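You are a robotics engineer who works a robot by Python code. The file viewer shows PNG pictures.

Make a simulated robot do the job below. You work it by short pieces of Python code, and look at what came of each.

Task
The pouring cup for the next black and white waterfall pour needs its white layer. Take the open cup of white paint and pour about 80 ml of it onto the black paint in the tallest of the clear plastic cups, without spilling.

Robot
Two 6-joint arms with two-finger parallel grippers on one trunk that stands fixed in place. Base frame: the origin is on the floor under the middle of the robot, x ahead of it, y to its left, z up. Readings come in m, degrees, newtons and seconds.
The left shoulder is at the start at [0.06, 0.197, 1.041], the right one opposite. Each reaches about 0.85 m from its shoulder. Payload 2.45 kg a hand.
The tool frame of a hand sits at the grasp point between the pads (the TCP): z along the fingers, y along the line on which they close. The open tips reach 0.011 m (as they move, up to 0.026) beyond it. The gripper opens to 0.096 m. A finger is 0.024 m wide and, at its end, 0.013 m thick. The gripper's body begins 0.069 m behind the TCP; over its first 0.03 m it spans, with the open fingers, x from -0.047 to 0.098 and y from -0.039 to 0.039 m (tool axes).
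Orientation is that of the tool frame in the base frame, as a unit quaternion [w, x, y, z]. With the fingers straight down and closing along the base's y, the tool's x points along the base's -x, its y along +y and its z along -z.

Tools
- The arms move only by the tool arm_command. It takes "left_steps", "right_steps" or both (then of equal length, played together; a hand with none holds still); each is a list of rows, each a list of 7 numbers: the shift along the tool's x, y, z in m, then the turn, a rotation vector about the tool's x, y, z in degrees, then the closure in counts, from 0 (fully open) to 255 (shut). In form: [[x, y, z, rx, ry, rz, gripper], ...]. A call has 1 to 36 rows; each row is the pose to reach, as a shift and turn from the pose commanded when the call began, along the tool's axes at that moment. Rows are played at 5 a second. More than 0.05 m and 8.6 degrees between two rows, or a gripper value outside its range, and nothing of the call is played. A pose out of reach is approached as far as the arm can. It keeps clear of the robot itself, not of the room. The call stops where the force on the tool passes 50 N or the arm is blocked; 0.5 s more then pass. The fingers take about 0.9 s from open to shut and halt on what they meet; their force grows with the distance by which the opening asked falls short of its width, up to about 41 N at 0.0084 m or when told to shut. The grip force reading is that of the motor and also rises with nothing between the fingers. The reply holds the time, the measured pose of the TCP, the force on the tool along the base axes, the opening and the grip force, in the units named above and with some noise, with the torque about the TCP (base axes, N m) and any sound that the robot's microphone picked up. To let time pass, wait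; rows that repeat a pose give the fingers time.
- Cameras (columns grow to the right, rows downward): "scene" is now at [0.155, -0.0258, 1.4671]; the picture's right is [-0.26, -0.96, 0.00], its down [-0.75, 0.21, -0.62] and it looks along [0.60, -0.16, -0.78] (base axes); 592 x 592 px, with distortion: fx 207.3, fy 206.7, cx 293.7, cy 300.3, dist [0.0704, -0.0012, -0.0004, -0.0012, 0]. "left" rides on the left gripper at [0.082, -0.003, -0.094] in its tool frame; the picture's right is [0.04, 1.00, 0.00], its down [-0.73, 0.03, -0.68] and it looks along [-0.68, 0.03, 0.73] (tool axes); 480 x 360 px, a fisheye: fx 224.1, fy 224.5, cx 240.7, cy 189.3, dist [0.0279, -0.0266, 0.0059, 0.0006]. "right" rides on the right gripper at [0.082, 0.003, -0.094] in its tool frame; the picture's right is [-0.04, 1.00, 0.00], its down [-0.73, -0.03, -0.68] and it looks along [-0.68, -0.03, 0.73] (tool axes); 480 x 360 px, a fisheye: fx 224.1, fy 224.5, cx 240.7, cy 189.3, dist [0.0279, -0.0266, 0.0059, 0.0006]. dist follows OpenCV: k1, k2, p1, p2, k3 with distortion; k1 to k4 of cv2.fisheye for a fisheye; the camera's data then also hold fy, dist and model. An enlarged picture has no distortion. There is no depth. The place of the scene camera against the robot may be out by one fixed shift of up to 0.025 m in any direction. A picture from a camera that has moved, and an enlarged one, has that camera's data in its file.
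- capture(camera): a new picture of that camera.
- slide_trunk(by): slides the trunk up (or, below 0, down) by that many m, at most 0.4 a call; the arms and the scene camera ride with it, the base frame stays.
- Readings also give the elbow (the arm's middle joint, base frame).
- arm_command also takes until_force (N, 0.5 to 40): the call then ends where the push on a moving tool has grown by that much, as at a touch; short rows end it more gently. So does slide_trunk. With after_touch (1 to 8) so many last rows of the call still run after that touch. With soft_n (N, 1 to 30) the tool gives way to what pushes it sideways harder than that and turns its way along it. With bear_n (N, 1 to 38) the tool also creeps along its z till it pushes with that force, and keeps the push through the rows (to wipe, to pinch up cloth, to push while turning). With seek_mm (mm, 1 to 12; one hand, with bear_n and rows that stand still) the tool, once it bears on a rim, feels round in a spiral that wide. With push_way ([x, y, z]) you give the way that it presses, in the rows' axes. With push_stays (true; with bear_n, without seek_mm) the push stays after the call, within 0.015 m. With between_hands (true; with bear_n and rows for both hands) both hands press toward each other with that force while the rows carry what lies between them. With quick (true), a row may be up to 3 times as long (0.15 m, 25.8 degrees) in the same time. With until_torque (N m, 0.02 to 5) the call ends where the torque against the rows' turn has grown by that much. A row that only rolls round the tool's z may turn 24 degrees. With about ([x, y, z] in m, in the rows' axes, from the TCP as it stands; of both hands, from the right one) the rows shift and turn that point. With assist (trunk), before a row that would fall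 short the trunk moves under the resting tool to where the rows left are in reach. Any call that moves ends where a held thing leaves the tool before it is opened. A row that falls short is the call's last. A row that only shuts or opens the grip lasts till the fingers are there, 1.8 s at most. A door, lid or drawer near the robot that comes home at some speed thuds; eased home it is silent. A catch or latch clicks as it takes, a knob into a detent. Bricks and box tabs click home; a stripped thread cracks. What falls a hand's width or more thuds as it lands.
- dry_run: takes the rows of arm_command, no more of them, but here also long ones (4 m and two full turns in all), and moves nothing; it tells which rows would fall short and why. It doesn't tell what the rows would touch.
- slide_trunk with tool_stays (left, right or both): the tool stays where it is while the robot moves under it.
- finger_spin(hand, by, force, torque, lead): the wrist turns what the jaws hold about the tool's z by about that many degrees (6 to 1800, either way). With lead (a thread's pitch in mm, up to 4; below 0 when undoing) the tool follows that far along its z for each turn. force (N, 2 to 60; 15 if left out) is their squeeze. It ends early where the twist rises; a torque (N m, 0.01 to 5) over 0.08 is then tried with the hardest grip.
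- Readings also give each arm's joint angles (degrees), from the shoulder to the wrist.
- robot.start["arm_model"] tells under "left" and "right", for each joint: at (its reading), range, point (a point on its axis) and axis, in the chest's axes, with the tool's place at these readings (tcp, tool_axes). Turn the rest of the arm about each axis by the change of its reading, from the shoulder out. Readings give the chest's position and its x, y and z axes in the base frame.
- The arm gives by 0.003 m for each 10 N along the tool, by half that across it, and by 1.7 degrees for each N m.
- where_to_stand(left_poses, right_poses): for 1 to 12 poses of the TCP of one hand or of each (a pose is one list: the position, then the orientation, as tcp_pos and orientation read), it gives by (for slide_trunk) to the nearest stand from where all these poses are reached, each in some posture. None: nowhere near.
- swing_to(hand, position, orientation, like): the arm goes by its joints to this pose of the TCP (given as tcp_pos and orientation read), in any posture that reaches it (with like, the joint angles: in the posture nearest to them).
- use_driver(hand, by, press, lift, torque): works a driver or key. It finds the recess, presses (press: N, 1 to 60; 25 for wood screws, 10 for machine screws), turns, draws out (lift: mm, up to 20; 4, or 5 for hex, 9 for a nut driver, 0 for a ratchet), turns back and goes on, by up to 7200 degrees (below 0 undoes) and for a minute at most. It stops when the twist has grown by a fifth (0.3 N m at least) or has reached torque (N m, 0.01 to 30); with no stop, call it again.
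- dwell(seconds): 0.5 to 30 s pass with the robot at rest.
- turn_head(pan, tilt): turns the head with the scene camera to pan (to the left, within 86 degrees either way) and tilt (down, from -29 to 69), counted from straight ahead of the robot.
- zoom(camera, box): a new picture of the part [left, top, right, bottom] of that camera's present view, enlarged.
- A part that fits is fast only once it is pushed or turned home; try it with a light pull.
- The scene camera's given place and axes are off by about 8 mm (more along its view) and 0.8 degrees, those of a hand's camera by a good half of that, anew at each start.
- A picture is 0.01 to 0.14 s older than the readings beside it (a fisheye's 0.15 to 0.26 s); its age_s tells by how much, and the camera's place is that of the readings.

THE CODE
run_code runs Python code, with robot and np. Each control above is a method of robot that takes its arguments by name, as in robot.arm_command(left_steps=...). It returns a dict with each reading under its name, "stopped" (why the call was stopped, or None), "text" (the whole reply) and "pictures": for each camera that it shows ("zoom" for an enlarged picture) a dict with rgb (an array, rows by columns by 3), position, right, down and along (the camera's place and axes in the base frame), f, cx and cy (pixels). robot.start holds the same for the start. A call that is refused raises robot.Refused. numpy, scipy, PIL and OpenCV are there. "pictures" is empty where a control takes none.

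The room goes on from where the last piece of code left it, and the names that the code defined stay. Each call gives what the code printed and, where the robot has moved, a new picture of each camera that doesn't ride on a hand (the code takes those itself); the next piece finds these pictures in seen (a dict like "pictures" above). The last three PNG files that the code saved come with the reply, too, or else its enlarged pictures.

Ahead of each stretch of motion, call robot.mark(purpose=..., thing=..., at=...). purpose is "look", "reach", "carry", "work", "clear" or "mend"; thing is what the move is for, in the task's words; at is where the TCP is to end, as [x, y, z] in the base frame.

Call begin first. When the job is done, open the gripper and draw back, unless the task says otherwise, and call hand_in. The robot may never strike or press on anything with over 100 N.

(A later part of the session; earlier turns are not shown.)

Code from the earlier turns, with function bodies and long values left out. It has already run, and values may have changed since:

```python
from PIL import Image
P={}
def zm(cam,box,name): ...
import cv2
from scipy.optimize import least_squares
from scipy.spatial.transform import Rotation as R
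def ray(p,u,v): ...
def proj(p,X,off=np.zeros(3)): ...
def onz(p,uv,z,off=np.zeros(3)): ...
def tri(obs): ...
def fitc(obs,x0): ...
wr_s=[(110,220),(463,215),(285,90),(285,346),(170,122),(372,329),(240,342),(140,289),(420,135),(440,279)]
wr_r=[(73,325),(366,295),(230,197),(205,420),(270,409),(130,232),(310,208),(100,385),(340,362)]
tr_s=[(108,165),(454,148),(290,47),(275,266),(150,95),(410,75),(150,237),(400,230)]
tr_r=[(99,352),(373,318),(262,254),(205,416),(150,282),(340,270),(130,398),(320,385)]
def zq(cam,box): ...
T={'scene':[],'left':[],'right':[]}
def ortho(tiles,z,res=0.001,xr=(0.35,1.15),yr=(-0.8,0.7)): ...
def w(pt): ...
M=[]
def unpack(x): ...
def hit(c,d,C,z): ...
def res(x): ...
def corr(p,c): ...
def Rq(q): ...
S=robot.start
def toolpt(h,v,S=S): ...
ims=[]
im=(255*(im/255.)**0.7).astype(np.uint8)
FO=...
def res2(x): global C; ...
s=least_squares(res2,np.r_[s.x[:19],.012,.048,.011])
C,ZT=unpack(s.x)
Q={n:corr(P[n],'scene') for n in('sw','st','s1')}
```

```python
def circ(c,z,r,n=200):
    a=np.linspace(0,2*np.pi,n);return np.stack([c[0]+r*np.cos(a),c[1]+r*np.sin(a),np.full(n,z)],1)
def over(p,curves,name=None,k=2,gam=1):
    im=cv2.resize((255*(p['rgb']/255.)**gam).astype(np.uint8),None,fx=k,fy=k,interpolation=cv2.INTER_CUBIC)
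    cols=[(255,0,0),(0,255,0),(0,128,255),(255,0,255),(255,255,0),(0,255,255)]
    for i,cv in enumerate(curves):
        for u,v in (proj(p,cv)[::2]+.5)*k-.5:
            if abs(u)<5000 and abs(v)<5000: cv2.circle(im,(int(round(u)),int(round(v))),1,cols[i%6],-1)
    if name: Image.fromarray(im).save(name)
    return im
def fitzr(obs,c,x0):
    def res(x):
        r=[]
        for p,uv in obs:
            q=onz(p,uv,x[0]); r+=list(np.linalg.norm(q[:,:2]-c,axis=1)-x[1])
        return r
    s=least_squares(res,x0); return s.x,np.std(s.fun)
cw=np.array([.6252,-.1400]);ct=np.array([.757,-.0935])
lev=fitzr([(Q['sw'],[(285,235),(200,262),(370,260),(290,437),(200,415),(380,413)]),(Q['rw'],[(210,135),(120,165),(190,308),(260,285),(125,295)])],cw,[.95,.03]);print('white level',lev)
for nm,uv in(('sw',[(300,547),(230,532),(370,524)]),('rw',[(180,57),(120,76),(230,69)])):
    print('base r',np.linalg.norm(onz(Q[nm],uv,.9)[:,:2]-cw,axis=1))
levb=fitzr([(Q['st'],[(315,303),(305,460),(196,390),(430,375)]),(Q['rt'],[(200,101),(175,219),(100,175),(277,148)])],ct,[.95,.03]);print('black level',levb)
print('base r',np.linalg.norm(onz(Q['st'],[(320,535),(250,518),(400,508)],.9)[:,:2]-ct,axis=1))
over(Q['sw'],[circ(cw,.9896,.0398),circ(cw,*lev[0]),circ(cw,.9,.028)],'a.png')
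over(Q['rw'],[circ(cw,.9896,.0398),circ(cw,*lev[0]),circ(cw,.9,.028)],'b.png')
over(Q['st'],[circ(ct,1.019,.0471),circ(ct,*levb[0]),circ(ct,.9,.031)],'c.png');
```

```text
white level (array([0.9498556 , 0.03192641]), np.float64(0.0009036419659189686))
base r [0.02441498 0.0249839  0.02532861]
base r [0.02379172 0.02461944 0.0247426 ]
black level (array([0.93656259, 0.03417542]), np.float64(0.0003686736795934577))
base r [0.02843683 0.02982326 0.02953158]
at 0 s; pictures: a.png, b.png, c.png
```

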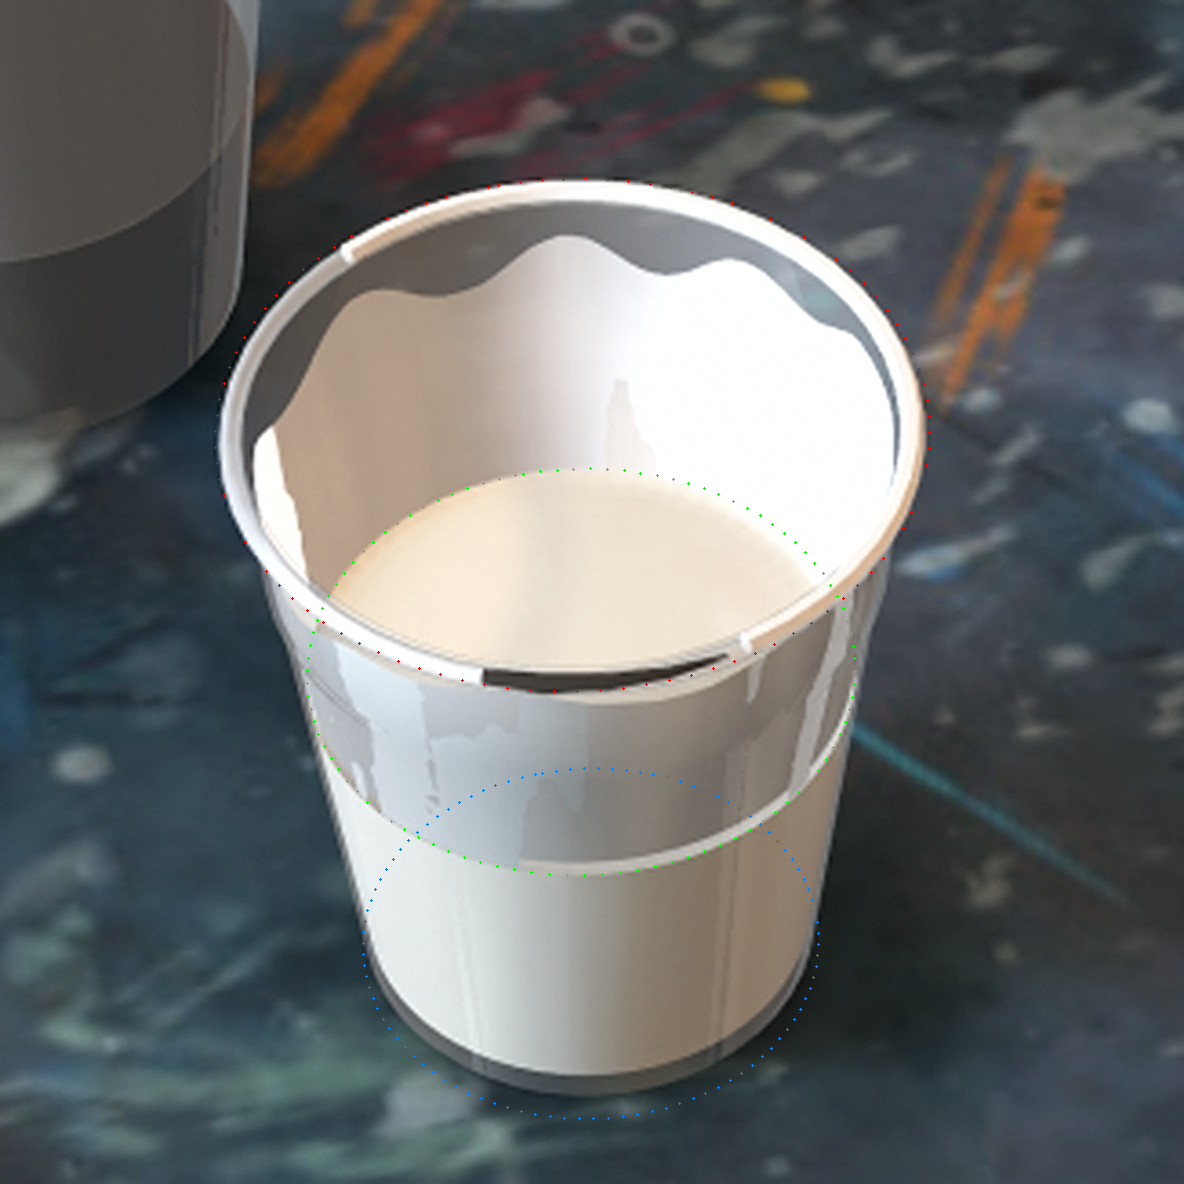

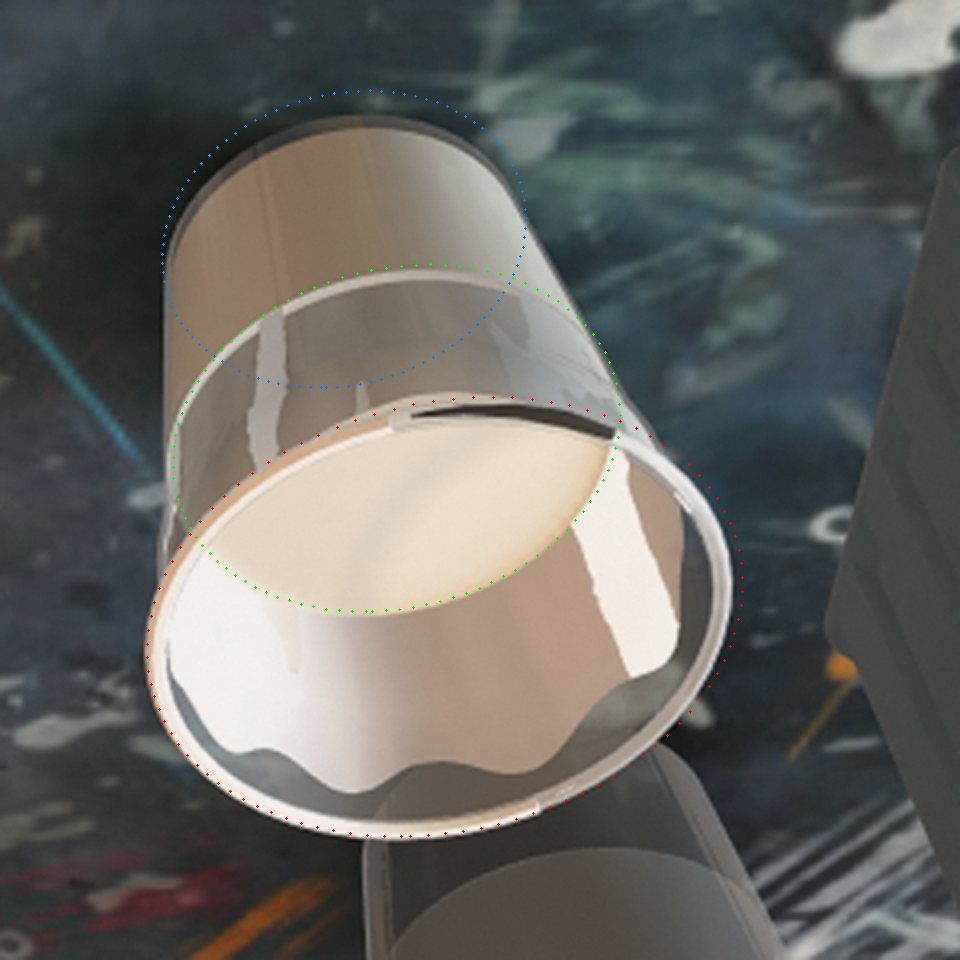

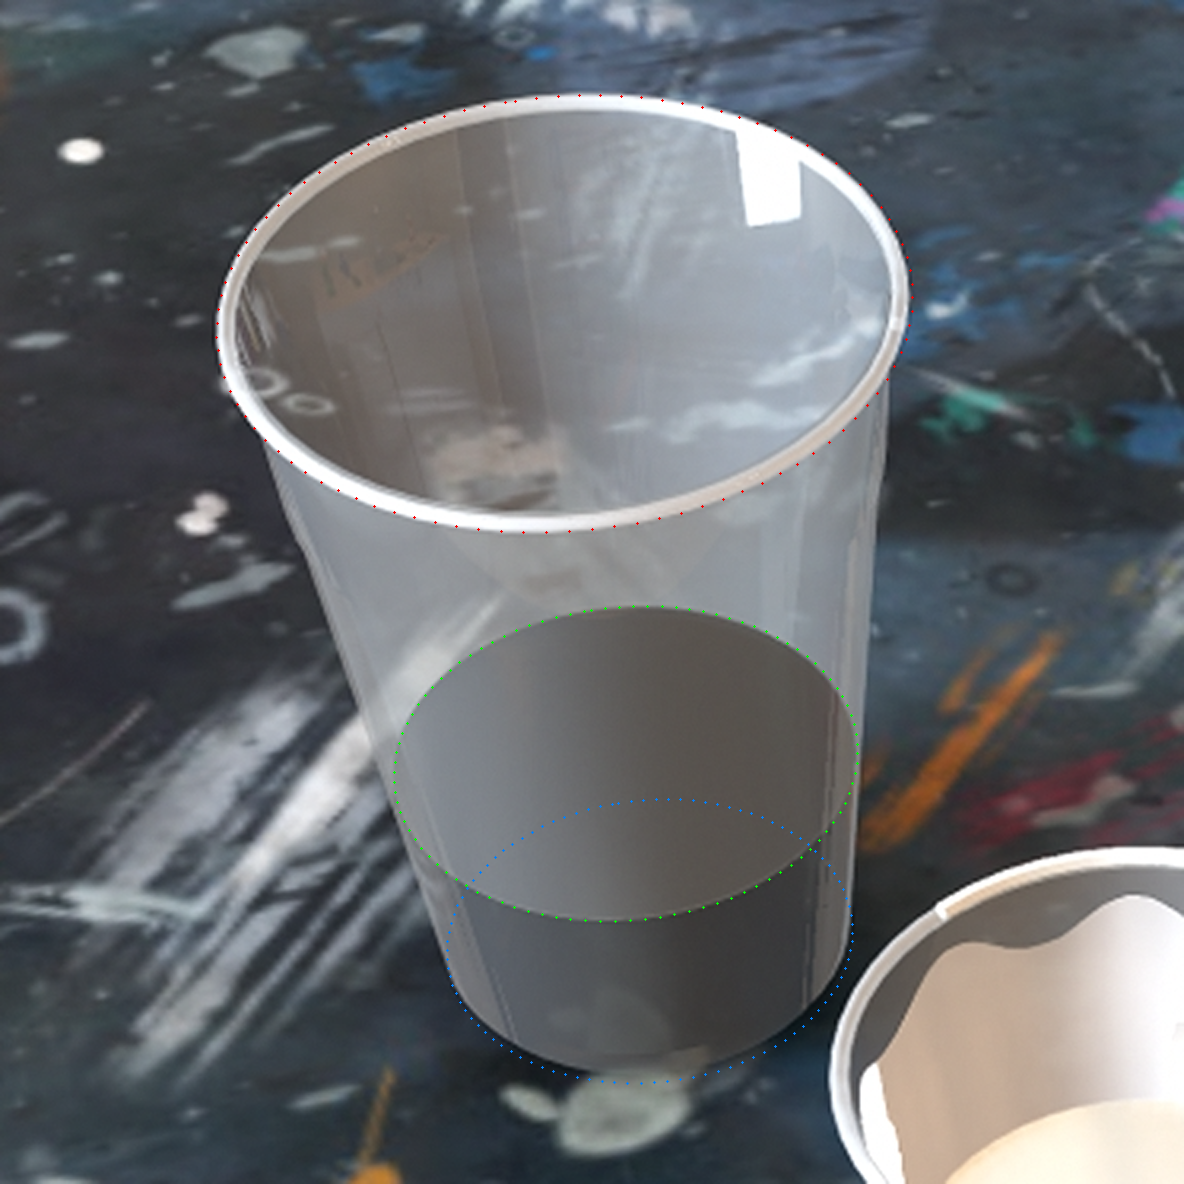

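```python
P['lw']=zq('left',[95,141,150,196]);Q['lw']=corr(P['lw'],'left')
P['lt']=zq('left',[125,190,180,245]);Q['lt']=corr(P['lt'],'left')
over(Q['lw'],[circ(cw,.9896,.0398),circ(cw,*lev[0]),circ(cw,.9,.028)],'a.png')
over(Q['lt'],[circ(ct,1.019,.0471),circ(ct,*levb[0]),circ(ct,.9,.031)],'b.png')
over(Q['rt'],[circ(ct,1.019,.0471),circ(ct,*levb[0]),circ(ct,.9,.031)],'c.png');
```

```text
at 0 s; pictures: a.png, b.png, c.png
```

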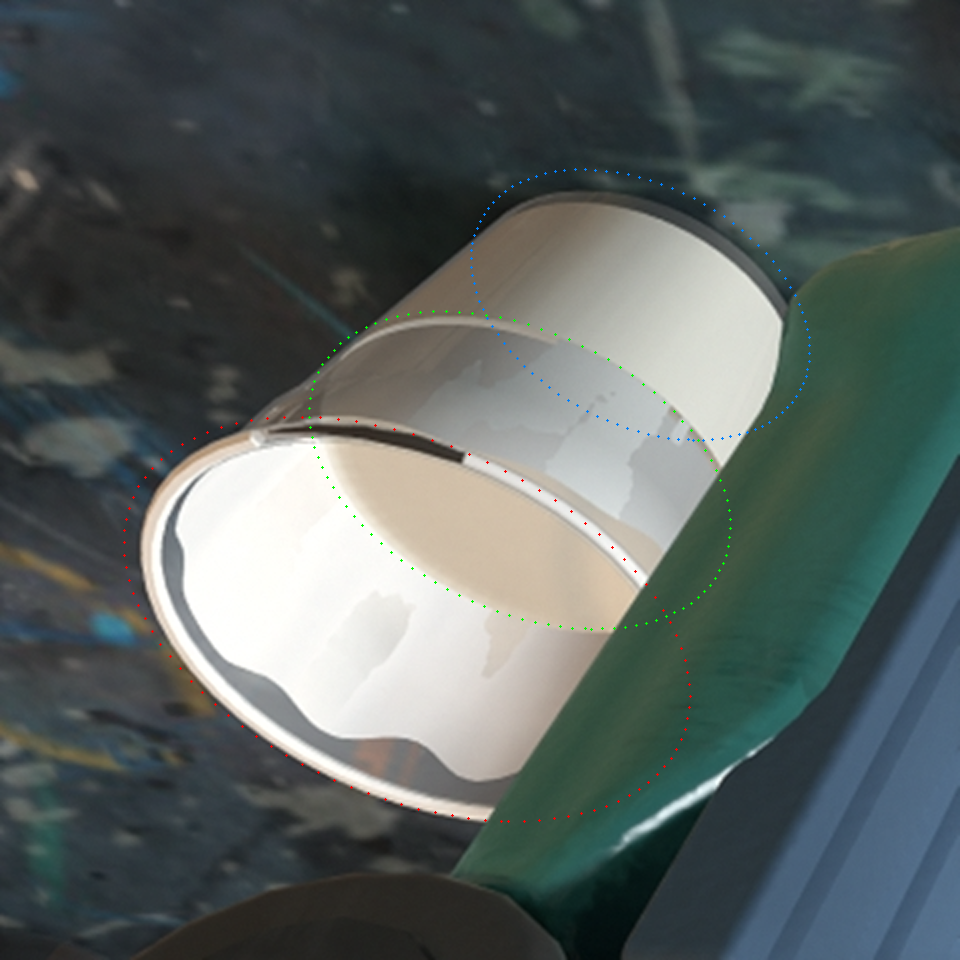

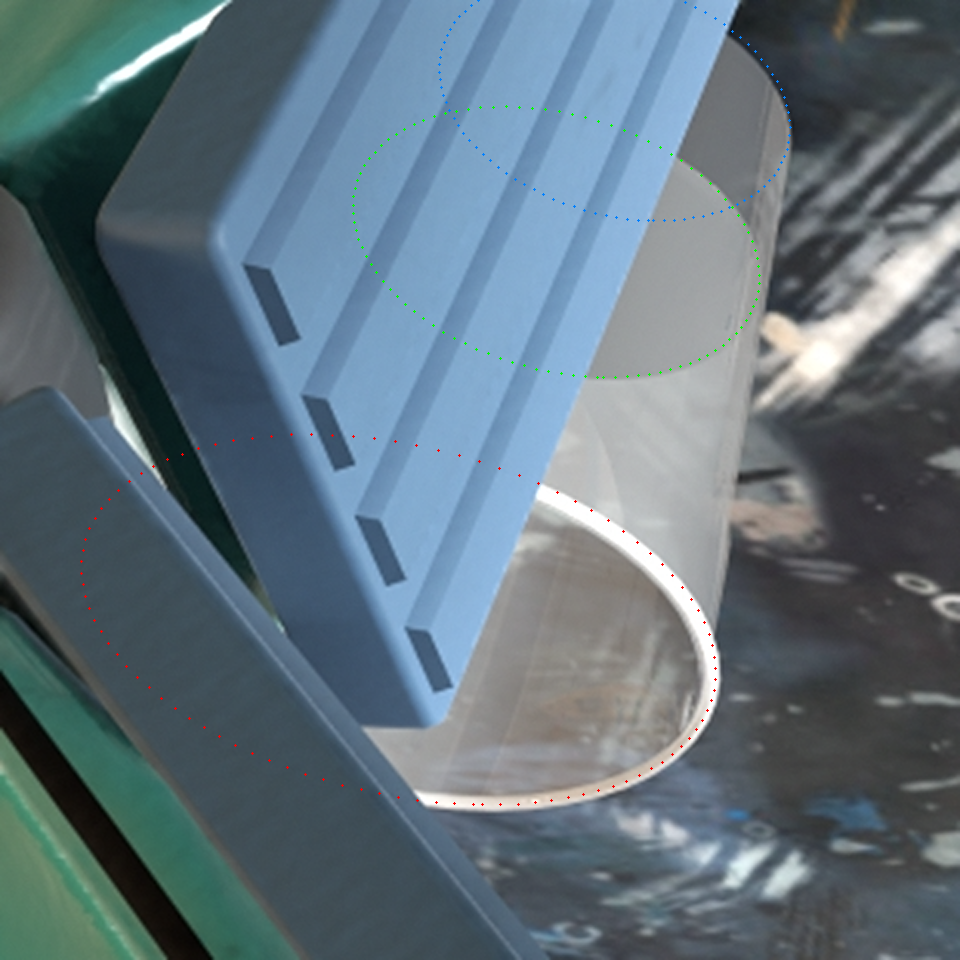

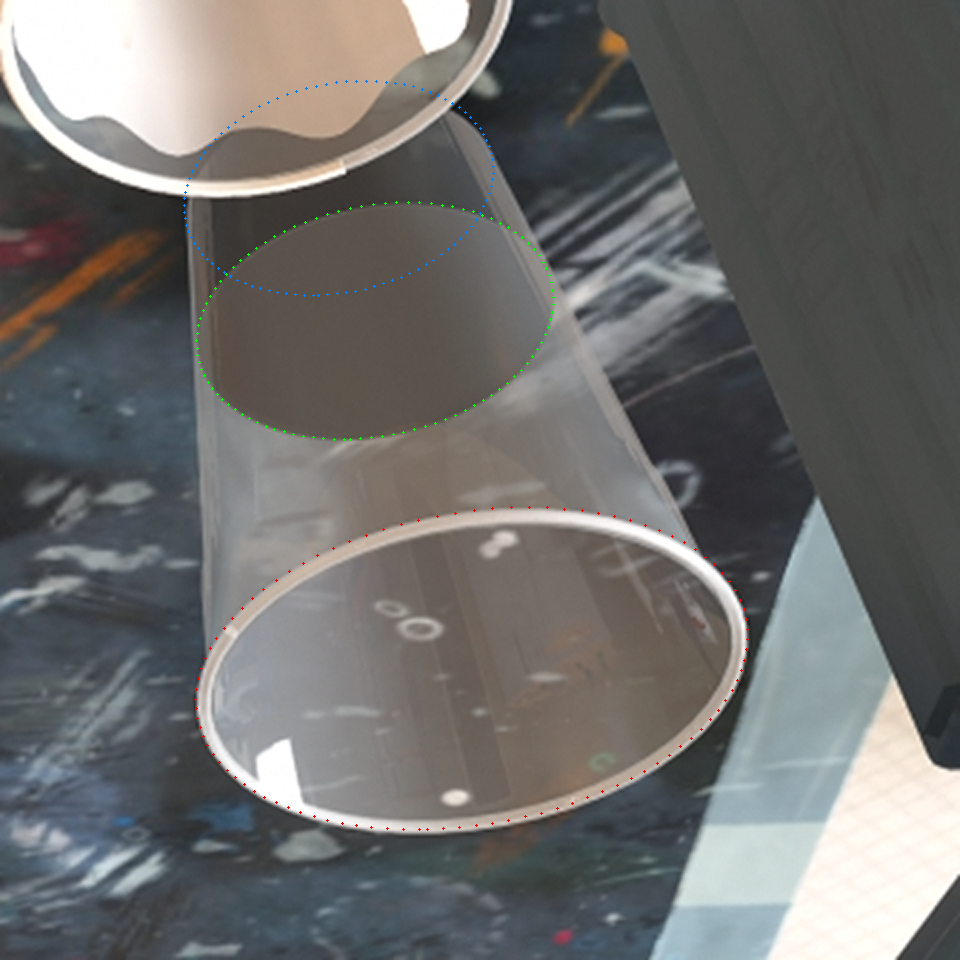

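```python
h2=lambda L:[((u+.5)/2-.5,(v+.5)/2-.5) for u,v in L]
def tor_res(p,uv,c,z,r,t):
    # distance of ray to circle minus tube radius (outside silhouette)
    cv=circ(c,z,r,1440);out=[]
    for u,v in uv:
        d=ray(p,u,v);dist=np.linalg.norm(np.cross(cv-p['position'],d),axis=1).min()
        sg=np.sign(np.linalg.norm(onz(p,[(u,v)],z)[0,:2]-c)-r)
        out.append(sg*dist-t)
    return out
def c_res(p,uv,c,z,r): return list((np.linalg.norm(onz(p,uv,z)[:,:2]-c,axis=1)-r)*.8)
Wrim={'sw':h2([(219,440),(927,430),(580,180),(570,691),(342,247),(483,685),(748,652)]),'rw':h2([(145,650),(733,585),(400,839),(540,815),(390,416)]),'lw':h2([(141,550),(465,452),(648,582),(490,821),(250,430)])}
Wbase={'sw':h2([(595,1096),(460,1062),(740,1046)]),'rw':h2([(365,115),(240,155),(460,138)]),'lw':h2([(585,191),(700,223),(785,300)])}
Wpb={'sw':h2([(595,1075),(450,1038),(750,1022)]),'rw':h2([(365,127),(260,156)]),'lw':h2([(585,201),(700,238),(782,318)])}
Wlev={'sw':h2([(590,469),(400,520),(760,514),(590,876)]),'rw':h2([(360,616),(570,526),(420,268)]),'lw':h2([(610,633),(490,610),(450,316)])}
def rw(x):
    c=x[:2];r=[]
    for n in Wrim: r+=tor_res(Q[n],Wrim[n],c,x[2],x[3],.0012)
    for n in Wbase: r+=c_res(Q[n],Wbase[n],c,ZT,x[4])
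    for n in Wlev: r+=c_res(Q[n],Wlev[n],c,x[5],x[6])
    for n in Wpb: r+=c_res(Q[n],Wpb[n],c,x[7],x[4]-.0005)
    return np.array(r)*1000
sw_=least_squares(rw,[.628,-.14,.986,.038,.027,.947,.032,.903],diff_step=1e-4);print(sw_.x.round(4),sw_.fun.round(1))
Trim={'st':h2([(217,330),(909,290),(580,95),(535,532)]),'rt':h2([(197,705),(747,635),(525,508),(420,833)]),'lt':h2([(720,675),(500,811),(541,482)])}
Tbase={'st':h2([(640,1072),(520,1044),(805,1008)]),'lt':h2([(790,135),(735,40)])}
Tlev={'st':h2([(635,606),(610,920),(394,775),(859,750)]),'rt':h2([(405,202),(345,440),(197,340),(555,300)]),'lt':h2([(620,379),(762,285),(682,158)])}
def rt(x):
    c=x[:2];r=[]
    for n in Trim: r+=tor_res(Q[n],Trim[n],c,x[2],x[3],.0012)
    for n in Tbase: r+=c_res(Q[n],Tbase[n],c,ZT,x[4])
    for n in Tlev: r+=c_res(Q[n],Tlev[n],c,x[5],x[6])
    return np.array(r)*1000
st_=least_squares(rt,[.757,-.0935,1.019,.046,.031,.936,.034],diff_step=1e-4);print(st_.x.round(4),st_.fun.round(1))
# silhouettes of the white cup
def sil(p,u,v,c):
    d=ray(p,u,v);o=p['position'];t=((c-o[:2])@d[:2])/(d[:2]@d[:2]);X=o+t*d;return round(X[2],4),round(np.linalg.norm(X[:2]-c),4)
for uv in h2([(365,940),(320,765),(275,610),(820,925),(857,720),(887,575)]): print(sil(Q['sw'],*uv,sw_.x[:2]))
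for uv in h2([(447,975),(385,790),(305,560),(270,455),(851,935),(865,720),(882,490),(887,385)]): print('t',sil(Q['st'],*uv,st_.x[:2]))
```

```text
[ 0.6274 -0.1403  0.9876  0.0382  0.0264  0.9478  0.0322  0.9031] [-0.2  0.6 -0.3  0.3 -0.6  0.3  0.1  0.   0.3  0.3  0.7 -0.5 -0.4 -0.1
 -0.2 -0.  -0.2  0.5 -0.   0.4 -0.3 -0.4  0.2 -0.2 -0.4  0.1 -0.5 -0.4
 -0.   0.3  0.2  0.3 -0.1  0.2  0.2 -0.3  0.1  0.   0.7 -0.1 -0.2 -0.1
 -0.4  0.2]
[ 0.7581 -0.0932  1.0185  0.0457  0.0302  0.9358  0.0343] [-0.3  0.2 -0.6  0.  -0.1  0.2 -0.2  0.   0.2  0.4 -0.  -0.1 -0.4 -0.
  0.4  0.1 -0.2 -0.1 -0.5  0.5  0.1  0.1 -0.3  0.3  0.2 -0.2  0.1]
(np.float64(0.9005), np.float64(0.0274))
(np.float64(0.9337), np.float64(0.0311))
(np.float64(0.9613), np.float64(0.0347))
(np.float64(0.9006), np.float64(0.0286))
(np.float64(0.9388), np.float64(0.0327))
(np.float64(0.9641), np.float64(0.0359))
t (np.float64(0.8976), np.float64(0.031))
t (np.float64(0.9367), np.float64(0.0352))
t (np.float64(0.9814), np.float64(0.0405))
t (np.float64(1.0005), np.float64(0.0425))
t (np.float64(0.8961), np.float64(0.0312))
t (np.float64(0.9399), np.float64(0.0361))
t (np.float64(0.9829), np.float64(0.0413))
t (np.float64(1.0014), np.float64(0.0432))
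at 0 s; pictures: none, as the robot has not moved
```

```python
cw=sw_.x[:2].copy();ct=st_.x[:2].copy()
P['k']=zq('right',[310,150,420,300]);Image.fromarray((255*(P['k']['rgb']/255.)**.6).astype(np.uint8)).save('a.png')
zm('scene',[320,60,500,280],'arm')
AM=robot.start['arm_model']
def fk(h,q,chest=np.array(S['chest position']),pts=False):
    m=AM[h];Rr=R.identity();t=np.zeros(3);PP=[]
    for i in range(7):
        a=np.array(m['axis'][i]);p=np.array(m['point'][i]);PP.append(Rr.apply(p)+t+chest)
        if np.linalg.norm(a)<.5: continue
        r=R.from_rotvec(a/np.linalg.norm(a)*np.radians(q[i]-m['at'][i]))
        t=t+Rr.apply(p-r.apply(p));Rr=Rr*r
    X=Rr.apply(m['tcp'])+t+chest;Ro=Rr*R.from_matrix(np.array(m['tool_axes']).T)
    return (X,Ro,PP) if pts else (X,Ro)
idx=[0,1,3,4,5,6]
def ik(h,X,Ro,q0,chest=np.array(S['chest position'])):
    def f(v):
        q=np.zeros(7);q[idx]=v;x,r=fk(h,q,chest);return np.r_[(x-X)*5,(r*Ro.inv()).as_rotvec()]
    s=least_squares(f,np.array(q0)[idx],method='lm');q=np.zeros(7);q[idx]=s.x;return q,np.linalg.norm(s.fun)
def gori(psi,pit,up=1):
    a,b=np.radians([psi,pit]);z=np.array([np.cos(a)*np.cos(b),np.sin(a)*np.cos(b),-np.sin(b)])
    x=up*np.array([np.cos(a)*np.sin(b),np.sin(a)*np.sin(b),np.cos(b)]);return R.from_matrix(np.stack([x,np.cross(z,x),z],1))
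for psi in(20,35,50):
  for pit in (15,):
    G=gori(psi,pit);ax=np.array([np.cos(np.radians(psi)),np.sin(np.radians(psi)),0]);pd=np.cross([0,0,1],ax)
    for seed in([-15,50,0,110,-130,70,0],[-15,50,0,110,50,-70,170]):
        q,e=ik('right',np.r_[cw,.945],G,seed);print(psi,pit,'grasp',q.round(),round(e,4))
        for th in(0,35,75):
            q,e=ik('right',np.r_[ct,1.07]-.065*pd,R.from_rotvec(-ax*np.radians(th))*G,q);print('   ',th,q.round(),round(e,4))
```

```text
arm 2.91 times; it has an f, cx and cy of its own (592, 592, 3) {'position': array([ 0.155 , -0.0258,  1.4671]), 'right': array([-2.637e-01, -9.646e-01,  1.000e-04]), 'down': array([-0.7543,  0.2061, -0.6233]), 'along': array([ 0.6012, -0.1645, -0.782 ]), 'f': 602.7, 'cx': -23.3, 'cy': 647.6, 'age_s': 0.02}
20 15 grasp [   4.   41.    0.  121. -202.   52.  -13.] 0.0
    0 [  -0.   44.    0.   78. -230.   17.   23.] 0.0
    35 [  -3.   44.    0.   83. -189.   22.  -49.] 0.0
    75 [  -4.   47.    0.   86. -180.   38.  -96.] 0.0
20 15 grasp [  4.  41.   0. 121. -22. -52. 167.] 0.0
    0 [ -0.  44.   0.  78. -50. -17. 203.] 0.0
    35 [ -3.  44.   0.  83.  -9. -22. 131.] 0.0
    75 [ -4.  47.   0.  86.   0. -37.  84.] 0.0
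35 15 grasp [  11.   41.    0.  114. -232.   47.    4.] 0.0
    0 [   4.   51.    0.   61. -283.   30.   72.] 0.0
    35 [   2.   49.    0.   70. -252.   22.    8.] 0.0
    75 [   1.   50.    0.   77. -219.   31.  -64.] 0.0
35 15 grasp [ 11.  41.   0. 114. -52. -47. 184.] 0.0
    0 [   4.   51.    0.   61. -103.  -30.  252.] 0.0
    35 [  2.  49.   0.  70. -72. -22. 187.] 0.0
    75 [  1.  50.   0.  77. -39. -31. 116.] 0.0
50 15 grasp [  15.   44.    0.  103. -263.   49.   25.] 0.0
    0 [   6.   73.    0.   13. -308.   59.  101.] 0.0032
    35 [   5.   90.    0.  -22. -317.   61.   83.] 0.0
    75 [   5.   99.    0.  -33. -314.   54.   45.] 0.0
50 15 grasp [ 15.  44.   0. 103. -83. -49. 205.] 0.0
    0 [   6.   73.    0.   13. -128.  -59.  281.] 0.003
    35 [   5.   58.    0.   48. -110.  -39.  222.] 0.0
    75 [  5.  56.   0.  60. -80. -36. 154.] 0.0
at 0 s; pictures: a.png, arm.png
```

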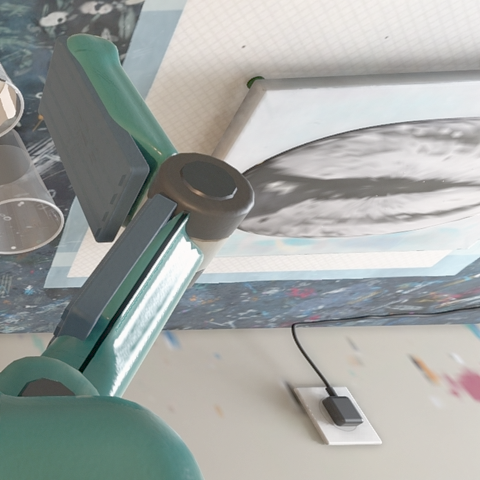

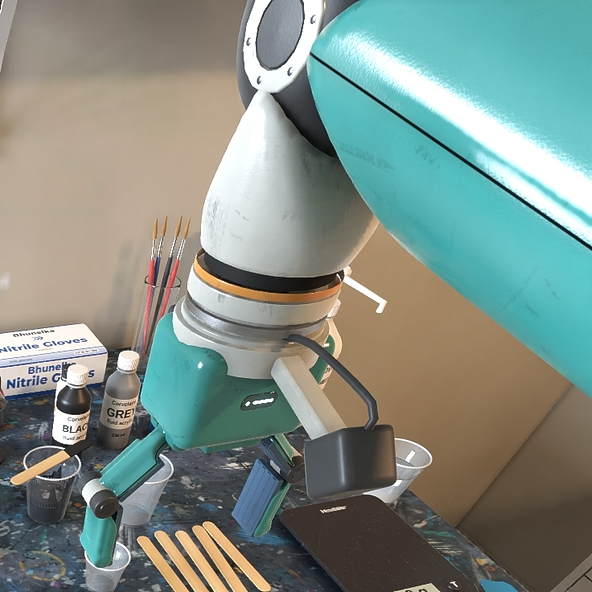

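```python
X,e=tri([(corr(P['k'],'right'),(208,180)),(corr(P['fr'],'scene'),(125,307))])
R0=Rq(S['right_orientation']);p0=np.array(S['right_tcp_pos'])
print('knuckle',R0.inv().apply(X-p0),e)
def ontool(p,uv,ax,val):
    o=R0.inv().apply(p['position']-p0);out=[]
    for u,v in uv:
        d=R0.inv().apply(ray(p,u,v));out.append(o+d*(val-o[ax])/d[ax])
    return np.array(out).round(4)
print('knuckle edge, pad back',ontool(corr(P['k'],'right'),[(254,196),(160,170),(148,165)],0,.013))
pa=corr(P['arm'],'scene')
print('wrist sil',ontool(pa,[(200,250),(347,275),(172,322),(335,345),(205,190),(378,220),(240,60)],0,0))
print('body',ontool(pa,[(185,450),(205,365),(300,425)],0,.032))
print('cam',ontool(pa,[(308,440),(390,425),(312,498),(395,480)],0,.098))
# volume held against tilt
g=np.mgrid[-.04:.04:.0005,-.04:.04:.0005,.003:.0885:.0005].reshape(3,-1).T+.00025
rin=lambda z:.0267+(z-.003)*(.0372-.0267)/.0855
g=g[np.hypot(g[:,0],g[:,1])<rin(g[:,2])];dv=.05**3
V0=(g[:,2]<.0476).sum()*dv;print('V0',V0,len(g)*dv)
def Vh(th):
    t=np.radians(th);return ((g[:,2]-.0885)*np.cos(t)-(g[:,0]-.0372)*np.sin(t)<0).sum()*dv
for th in range(44,84,2): print(th,round(Vh(th),1),round(V0-Vh(th),1))
```

```text
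knuckle [ 0.01327234  0.06098868 -0.03553368] [np.float64(3.21388841620126e-05), np.float64(3.213888416182178e-05)]
knuckle edge, pad back [[ 0.013   0.067  -0.0391]
 [ 0.013   0.054  -0.0328]
 [ 0.013   0.0524 -0.0315]]
wrist sil [[ 0.      0.036  -0.1539]
 [ 0.     -0.0447 -0.1372]
 [ 0.      0.0406 -0.1257]
 [ 0.     -0.0567 -0.1039]
 [-0.      0.0408 -0.1748]
 [ 0.     -0.0482 -0.1585]
 [ 0.      0.0399 -0.2111]]
body [[ 0.032   0.0367 -0.0798]
 [ 0.032   0.0402 -0.1216]
 [ 0.032  -0.025  -0.0833]]
cam [[ 0.098   0.0375 -0.1266]
 [ 0.098   0.0034 -0.1271]
 [ 0.098   0.0211 -0.098 ]
 [ 0.098  -0.0169 -0.0993]]
V0 121.44100000000003 276.64000000000004
44 144.7 -23.3
46 136.8 -15.4
48 128.5 -7.0
50 119.8 1.7
52 110.5 10.9
54 100.8 20.7
56 90.8 30.6
58 81.1 40.4
60 71.4 50.0
62 62.3 59.1
64 53.5 67.9
66 45.3 76.2
68 37.5 84.0
70 30.3 91.2
72 23.6 97.9
74 17.4 104.0
76 11.9 109.5
78 7.3 114.2
80 3.4 118.1
82 0.7 120.8
at 0 s; pictures: none, as the robot has not moved
```

```python
PSI,PIT,GZ=33,15,0.944
G=gori(PSI,PIT);ax=np.array([np.cos(np.radians(PSI)),np.sin(np.radians(PSI)),0]);pd=np.cross([0,0,1],ax)
def box(xr,yr,zr,s=.003): return np.mgrid[xr[0]:xr[1]+1e-6:s,yr[0]:yr[1]+1e-6:s,zr[0]:zr[1]+1e-6:s].reshape(3,-1).T
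hw=.034
fing=np.vstack([box((-.012,.012),(hw,hw+.015),(-.024,.021)),box((-.0135,.0135),(hw+.002,hw+.023),(-.038,-.014)),box((-.012,.012),(hw-.006,hw+.015),(-.069,-.036))])
hand=np.vstack([fing,fing*[1,-1,1],box((-.047,.04),(-.04,.04),(-.125,-.069),.004),box((.04,.1),(-.025,.025),(-.13,-.08),.005)])
cup_l=np.vstack([circ((0,0),z,rin(z)+.001,60) for z in np.linspace(0,.088,30)]+[circ((0,0),.0876,.0395,120)])-[0,0,GZ-ZT]
body=np.vstack([G.apply(hand),cup_l])   # about the TCP, cup upright
lip0=np.array([0,0,.0885-(GZ-ZT)])+.0385*pd
tall=np.vstack([circ(ct,z,.0305+(z-.9)*.125,120) for z in np.linspace(.9,1.018,40)]+[circ(ct,1.0195,.047,240),circ(ct,1.0195,.0445,240)])
from scipy.spatial import cKDTree
kt=cKDTree(tall)
Rt=lambda th:R.from_rotvec(-ax*np.radians(th))
for back in(.012,.018,.024):
    out=[]
    for th in(0,15,30,40,48,55,60,65,70):
        for hgt in np.arange(0.01,.13,.002):
            L=np.r_[ct,1.0195+hgt]-back*pd
            if kt.query(Rt(th).apply(body-lip0)+L)[0].min()>.008: break
        out.append((th,round(hgt,3)))
    print(back,[(a,float(b)) for a,b in out])
Xg=np.r_[cw,GZ];Xp=Xg-G.apply([0,0,.085])
q0=np.array(S['right_joint angles']);qp,e=ik('right',Xp,G,[11,41,0,114,128,47,4]);print(qp.round(),e,ik('right',Xg,G,qp)[0].round())
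for u in np.linspace(0,1,11):
    X,Ro,PP=fk('right',q0+(qp-q0)*u,pts=True);print(round(u,1),X.round(3),Ro.apply([0,0,1]).round(2),'wrist',PP[5].round(3),'cam',(X+Ro.apply([.09,0,-.1])).round(3))
print(np.degrees((G*R0.inv()).magnitude()))
q=q0
for u in np.linspace(0,1,11):
    Ro=R.from_rotvec((G*R0.inv()).as_rotvec()*u)*R0;q,e=ik('right',p0+(Xp-p0)*u,Ro,q);print(q.round(),fk('right',q,pts=True)[2][5].round(3))
```

```text
0.012 [(0, 0.098), (15, 0.092), (30, 0.066), (40, 0.064), (48, 0.058), (55, 0.054), (60, 0.05), (65, 0.046), (70, 0.042)]
0.018 [(0, 0.098), (15, 0.09), (30, 0.068), (40, 0.062), (48, 0.058), (55, 0.052), (60, 0.048), (65, 0.042), (70, 0.04)]
0.024 [(0, 0.098), (15, 0.078), (30, 0.068), (40, 0.062), (48, 0.056), (55, 0.048), (60, 0.044), (65, 0.04), (70, 0.036)]
[ 18.  30.   0. 129. 125.  51.   1.] 1.2962180694171122e-15 [ 10.  41.   0. 115. 132.  47.   1.]
0.0 [ 0.402 -0.237  1.229] [-0.  0. -1.] wrist [ 0.403 -0.237  1.451] cam [ 0.312 -0.237  1.329]
0.1 [ 0.403 -0.188  1.193] [-0.11  0.23 -0.97] wrist [ 0.427 -0.239  1.407] cam [ 0.325 -0.215  1.299]
0.2 [ 0.402 -0.142  1.168] [-0.2   0.45 -0.87] wrist [ 0.447 -0.243  1.361] cam [ 0.334 -0.193  1.273]
0.3 [ 0.406 -0.103  1.156] [-0.24  0.66 -0.71] wrist [ 0.459 -0.25   1.313] cam [ 0.344 -0.172  1.253]
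0.4 [ 0.42  -0.074  1.151] [-0.21  0.83 -0.52] wrist [ 0.465 -0.258  1.265] cam [ 0.358 -0.155  1.238]
0.5 [ 0.444 -0.058  1.148] [-0.1   0.94 -0.32] wrist [ 0.465 -0.267  1.218] cam [ 0.377 -0.144  1.226]
0.6 [ 0.477 -0.058  1.138] [ 0.08  0.98 -0.16] wrist [ 0.459 -0.276  1.173] cam [ 0.402 -0.141  1.213]
0.7 [ 0.513 -0.074  1.118] [ 0.3   0.95 -0.06] wrist [ 0.446 -0.285  1.13 ] cam [ 0.432 -0.149  1.195]
0.8 [ 0.544 -0.103  1.081] [ 0.52  0.85 -0.04] wrist [ 0.428 -0.292  1.09 ] cam [ 0.461 -0.166  1.167]
0.9 [ 0.561 -0.142  1.03 ] [ 0.7   0.7  -0.11] wrist [ 0.405 -0.298  1.054] cam [ 0.485 -0.192  1.128]
1.0 [ 0.559 -0.185  0.966] [ 0.81  0.53 -0.26] wrist [ 0.379 -0.302  1.023] cam [ 0.497 -0.225  1.079]
153.88696472500345
[-17.   8.   0.  74. -20. 103.  14.] [ 0.403 -0.236  1.453]
[-10.  10.   0.  76. -10.  98.  22.] [ 0.426 -0.267  1.424]
[-4. 11.  0. 79. -1. 92. 28.] [ 0.44  -0.298  1.388]
[ 2. 11.  0. 84.  8. 84. 34.] [ 0.446 -0.326  1.347]
[ 8. 12.  0. 90. 18. 76. 37.] [ 0.446 -0.348  1.302]
[12. 13.  0. 97. 29. 67. 39.] [ 0.439 -0.363  1.254]
[ 16.  14.   0. 104.  41.  58.  37.] [ 0.428 -0.37   1.204]
[ 19.  16.   0. 112.  57.  51.  32.] [ 0.414 -0.367  1.154]
[ 20.  19.   0. 119.  78.  46.  22.] [ 0.4   -0.354  1.107]
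[ 20.  24.   0. 124. 102.  46.  10.] [ 0.388 -0.332  1.063]
[ 18.  30.   0. 129. 125.  51.   1.] [ 0.379 -0.302  1.023]
at 0 s; pictures: none, as the robot has not moved
```

```python
cmd=[p0.copy(),R0]
def rows(poses,grip,base=None):
    X0,Ro=base or cmd
    gs=np.broadcast_to(grip,len(poses))
    return [[*map(float,Ro.inv().apply(X-X0)),*map(float,np.degrees((Ro.inv()*r).as_rotvec())),float(gg)] for (X,r),gg in zip(poses,gs)]
def show(r): print({k.replace('right_',''):v for k,v in r.items() if k.startswith('right') or k in('time','stopped','chest position','sound')})
def go(poses,grip,quiet=False,**kw):
    global last
    last=robot.arm_command(right_steps=rows(poses,grip),**kw)
    if last['stopped']: cmd[:]=[np.array(last['right_tcp_pos']),Rq(last['right_orientation'])]
    else: cmd[:]=[poses[-1][0].copy(),poses[-1][1]]
    if not quiet: show(last)
    return last
ss=lambda u:np.clip(u,0,1)**2*(3-2*np.clip(u,0,1))
def bez(Ps,u):
    Ps=[np.array(p,float) for p in Ps]
    while len(Ps)>1: Ps=[a+(b-a)*u for a,b in zip(Ps,Ps[1:])]
    return Ps[0]
def trap(n,k=3):
    v=np.minimum(np.minimum(np.arange(1,n+1),np.arange(n,0,-1)),k).astype(float);return np.cumsum(v)/v.sum()
path=[(bez([p0,Xp-G.apply([0,0,.07])+[0,0,.02],Xp],u),R.from_rotvec((G*R0.inv()).as_rotvec()*u)*R0) for u in trap(23,4)]
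q=q0
for X,r in path:
    q,e=ik('right',X,r,q)
    print(X.round(3),q.round())
d=robot.dry_run(right_steps=rows(path,0));print(d['text'])
```

```text
[ 0.406 -0.235  1.226] [-16.   8.   0.  75. -18. 102.  15.]
[ 0.411 -0.235  1.215] [-14.   9.   0.  76. -16. 100.  16.]
[ 0.418 -0.234  1.199] [-11.   9.   0.  78. -13.  97.  19.]
[ 0.428 -0.232  1.178] [-7. 10.  0. 80. -8. 93. 22.]
[ 0.437 -0.23   1.158] [-3. 11.  0. 82. -3. 89. 25.]
[ 0.446 -0.228  1.139] [ 0. 12.  0. 85.  1. 85. 27.]
[ 0.455 -0.226  1.121] [ 3. 13.  0. 87.  6. 80. 29.]
[ 0.463 -0.224  1.104] [ 6. 14.  0. 90. 11. 76. 31.]
[ 0.472 -0.222  1.088] [ 9. 15.  0. 92. 16. 72. 32.]
[ 0.48  -0.22   1.073] [12. 16.  0. 95. 21. 68. 33.]
[ 0.488 -0.217  1.058] [14. 17.  0. 98. 27. 64. 33.]
[ 0.495 -0.215  1.045] [ 16.  18.   0. 101.  33.  60.  32.]
[ 0.503 -0.212  1.033] [ 18.  19.   0. 104.  40.  57.  31.]
[ 0.51  -0.209  1.021] [ 19.  20.   0. 107.  48.  53.  29.]
[ 0.517 -0.206  1.011] [ 20.  21.   0. 110.  56.  50.  27.]
[ 0.524 -0.204  1.001] [ 21.  22.   0. 113.  65.  48.  23.]
[ 0.531 -0.2    0.993] [ 22.  23.   0. 116.  75.  47.  19.]
[ 0.537 -0.197  0.985] [ 22.  25.   0. 119.  86.  46.  14.]
[ 0.544 -0.194  0.978] [ 21.  26.   0. 122.  97.  46.  10.]
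[ 0.55  -0.19   0.973] [ 20.  28.   0. 125. 109.  47.   5.]
[ 0.554 -0.188  0.969] [ 19.  29.   0. 127. 117.  49.   3.]
[ 0.557 -0.186  0.967] [ 18.  30.   0. 128. 122.  50.   1.]
[ 0.559 -0.185  0.966] [ 18.  30.   0. 129. 125.  51.   1.]
every row is in reach
at 0 s; pictures: scene
```

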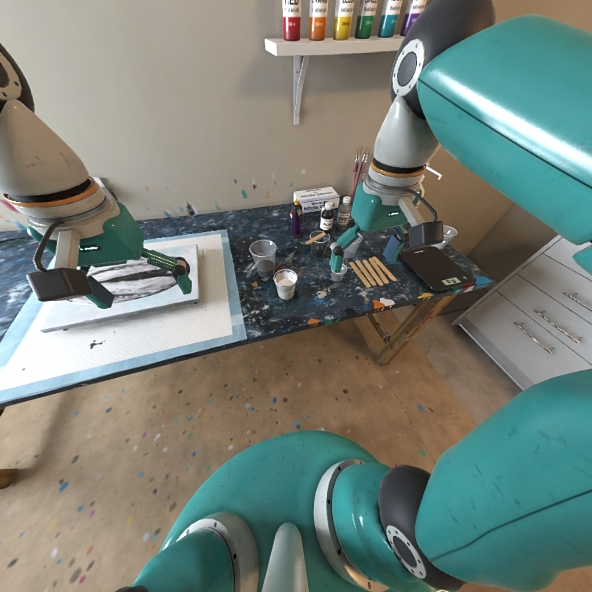

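```python
fo=fing+[0,.014,-.006];hand_o=np.vstack([fo,fo*[1,-1,1],hand[2*len(fing):]])
kw_=cKDTree(cup_l+Xg)
cz=min((r.apply(hand_o)+X)[:,2].min() for X,r in path);cc=min(kw_.query(r.apply(hand_o)+X)[0].min() for X,r in path)
print(cz,cc)
assert cz>.92 and cc>.02
robot.mark(purpose="reach",thing="open cup of white paint",at=[float(v) for v in Xg])
go(path,0)
# camera correction in the tool frame
Ct=(R0.inv().apply(C['right'][0]),R0.inv()*C['right'][1]*R0)
def corr_r(p,Ro=None):
    Ro=Ro or Rq(last['right_orientation']);q=dict(p);q['position']=p['position']+Ro.apply(Ct[0]);r=Ro*Ct[1]*Ro.inv()
    for k in('right','down','along'): q[k]=r.apply(p[k])
    return q
Wc=[circ(cw,.9876,.0382),circ(cw,.9478,.0322),circ(cw,.9002,.0264),circ(ct,1.0185,.0457),circ(ct,.9358,.0343),circ(ct,.9002,.0302)]
Q['h1']=corr_r(zq('right',[130,0,350,220]));over(Q['h1'],Wc,'a.png')
Q['s2']=corr(zq('scene',[235,230,375,370]),'scene');over(Q['s2'],Wc,'b.png');
```

```text
0.9384596191102019 0.04046608430401367
{'stopped': None, 'time': 5.1, 'tcp_pos': [0.5575, -0.1857, 0.966], 'orientation': [-0.173, 0.762, 0.224, 0.582], 'ft_force': [-0.3, 0.5, 0.1], 'moment': [0.0, -0.02, 0.02], 'width': 0.0962, 'grasp_force': 0.0, 'joint angles': [18.3, 30.3, 0.0, 128.9, 125.1, 51.3, 0.5], 'elbow': [0.2487, -0.3495, 1.2741], "right joints allow a turn about the tool's z of": [170.0, -170.0], 'chest position': [0.0003, -0.0004, 1.0421]}
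at 5 s; pictures: scene, a.png, b.png
```

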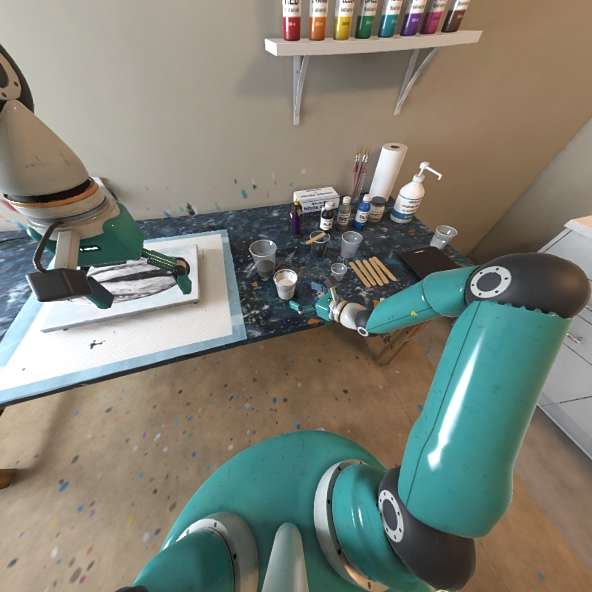

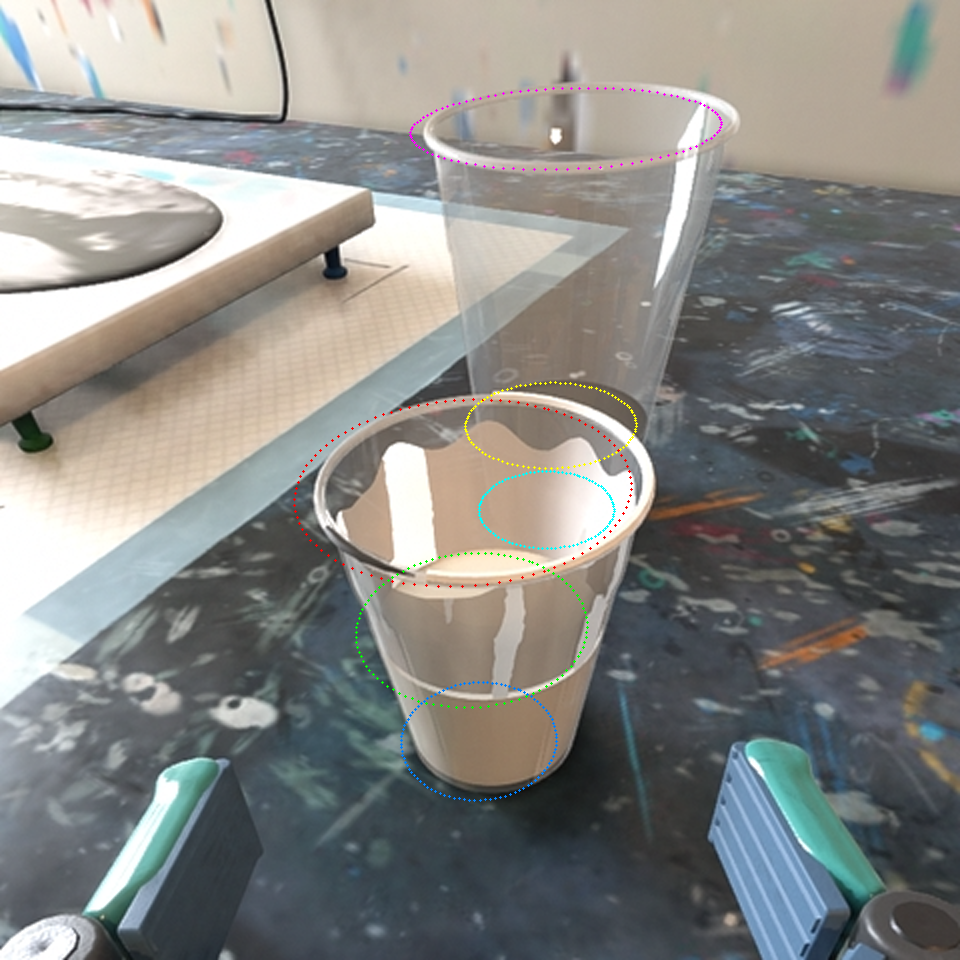

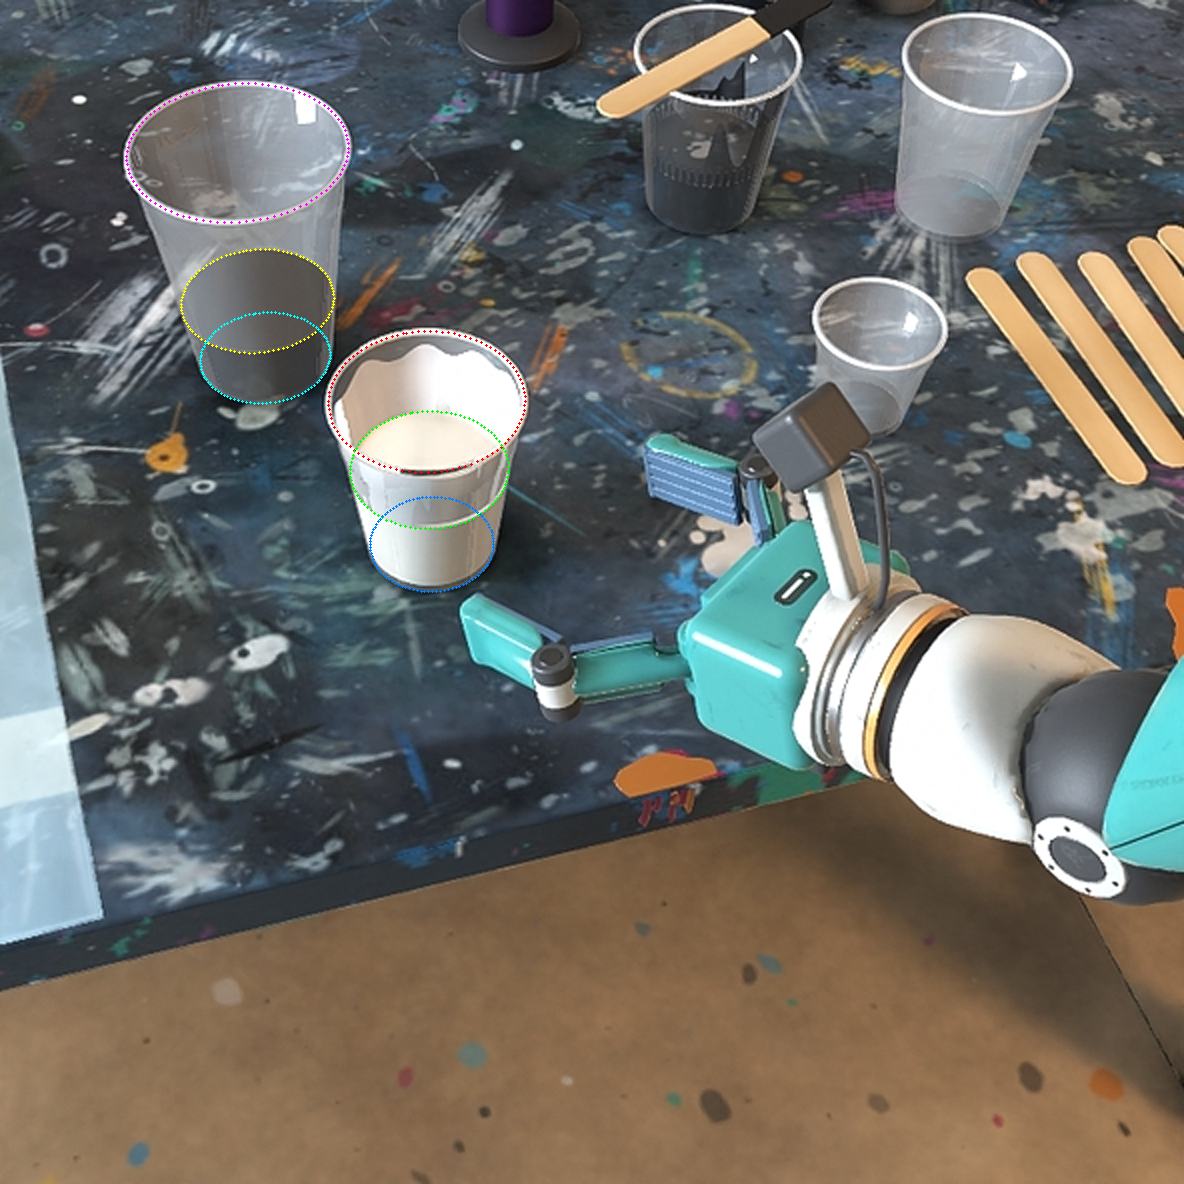

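```python
Wrim1=h2([(313,497),(657,480),(490,391),(450,586),(390,412),(600,411),(600,553),(350,553)])
Wbase1=h2([(495,793),(435,773),(555,773)])
Wlev1=h2([(490,549),(490,699),(420,684),(560,680)])
Trim1=h2([(423,132),(741,120),(600,82),(560,172)])
def r1(x):
    c=x[:2];p=Q['h1']
    return np.array(tor_res(p,Wrim1,c,x[2],.0382,.0012)+c_res(p,Wbase1,c,x[3],.0264)+c_res(p,Wlev1,c,x[4],.0322))*1000
s1=least_squares(r1,[*cw,.9876,.9,.948],diff_step=1e-4);print(s1.x.round(4),s1.fun.round(1))
s2=least_squares(lambda x:np.array(tor_res(Q['h1'],Trim1,x[:2],x[2],.0457,.0012))*1000,[*ct,1.0185],diff_step=1e-4);print(s2.x.round(4),s2.fun.round(1))
print(cw,ct)
print(proj(Q['h1'],toolpt('right',[[-.012,-.048,.011],[.012,-.048,.011],[-.012,.048,.011],[.012,.048,.011]],last))*2)
print(proj(Q['s2'],toolpt('right',[[.0133,-.061,-.0355],[.0133,.061,-.0355],[-.012,.048,.011],[.012,.048,.011]],last))*2)
print(np.array(last['right_tcp_pos'])-cmd[0],np.degrees((Rq(last['right_orientation'])*G.inv()).as_rotvec()))
pr=zq('right',[130,0,350,220]);print(pr['position'],toolpt('right',[.082,.003,-.094],last),Xp+G.apply([.082,.003,-.094]))
print(P['rw']['position'],toolpt('right',[.082,.003,-.094]),P['lw']['position'],toolpt('left',[.082,-.003,-.094]))
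```

```text
[ 0.6332 -0.1427  0.9865  0.8983  0.9468] [ 0.4  0.1  0.   0.4 -0.2  0.1 -0.6  0.2 -0.3 -0.3  0.7 -0.3 -0.  -0.3
 -0.3]
[ 0.7626 -0.0963  1.0183] [ 0.1  0.1 -0.3 -0.3]
[ 0.62740787 -0.1402562 ] [ 0.75810673 -0.0932385 ]
[[247.28791177 850.60258159]
 [212.25684764 758.31975631]
 [697.23068638 838.06786196]
 [720.87780121 742.60830622]]
[[548.07100077 648.2543254 ]
 [756.74530407 455.69288901]
 [648.93973812 488.78520382]
 [640.88184257 441.34739878]]
[-1.04991818e-03 -7.26921313e-04  3.81166286e-07] [ 0.02773026  0.26458559 -0.10911179]
[ 0.5026 -0.2263  1.0683] [ 0.50118614 -0.2260512   1.06977634] [ 0.50183428 -0.22538173  1.06953453]
[ 0.3212 -0.2344  1.3262] [ 0.32161833 -0.23263582  1.32573582] [0.3371 0.1205 1.3257] [0.33859416 0.12096401 1.3262    ]
at 5 s; pictures: 064_zoom.png
```

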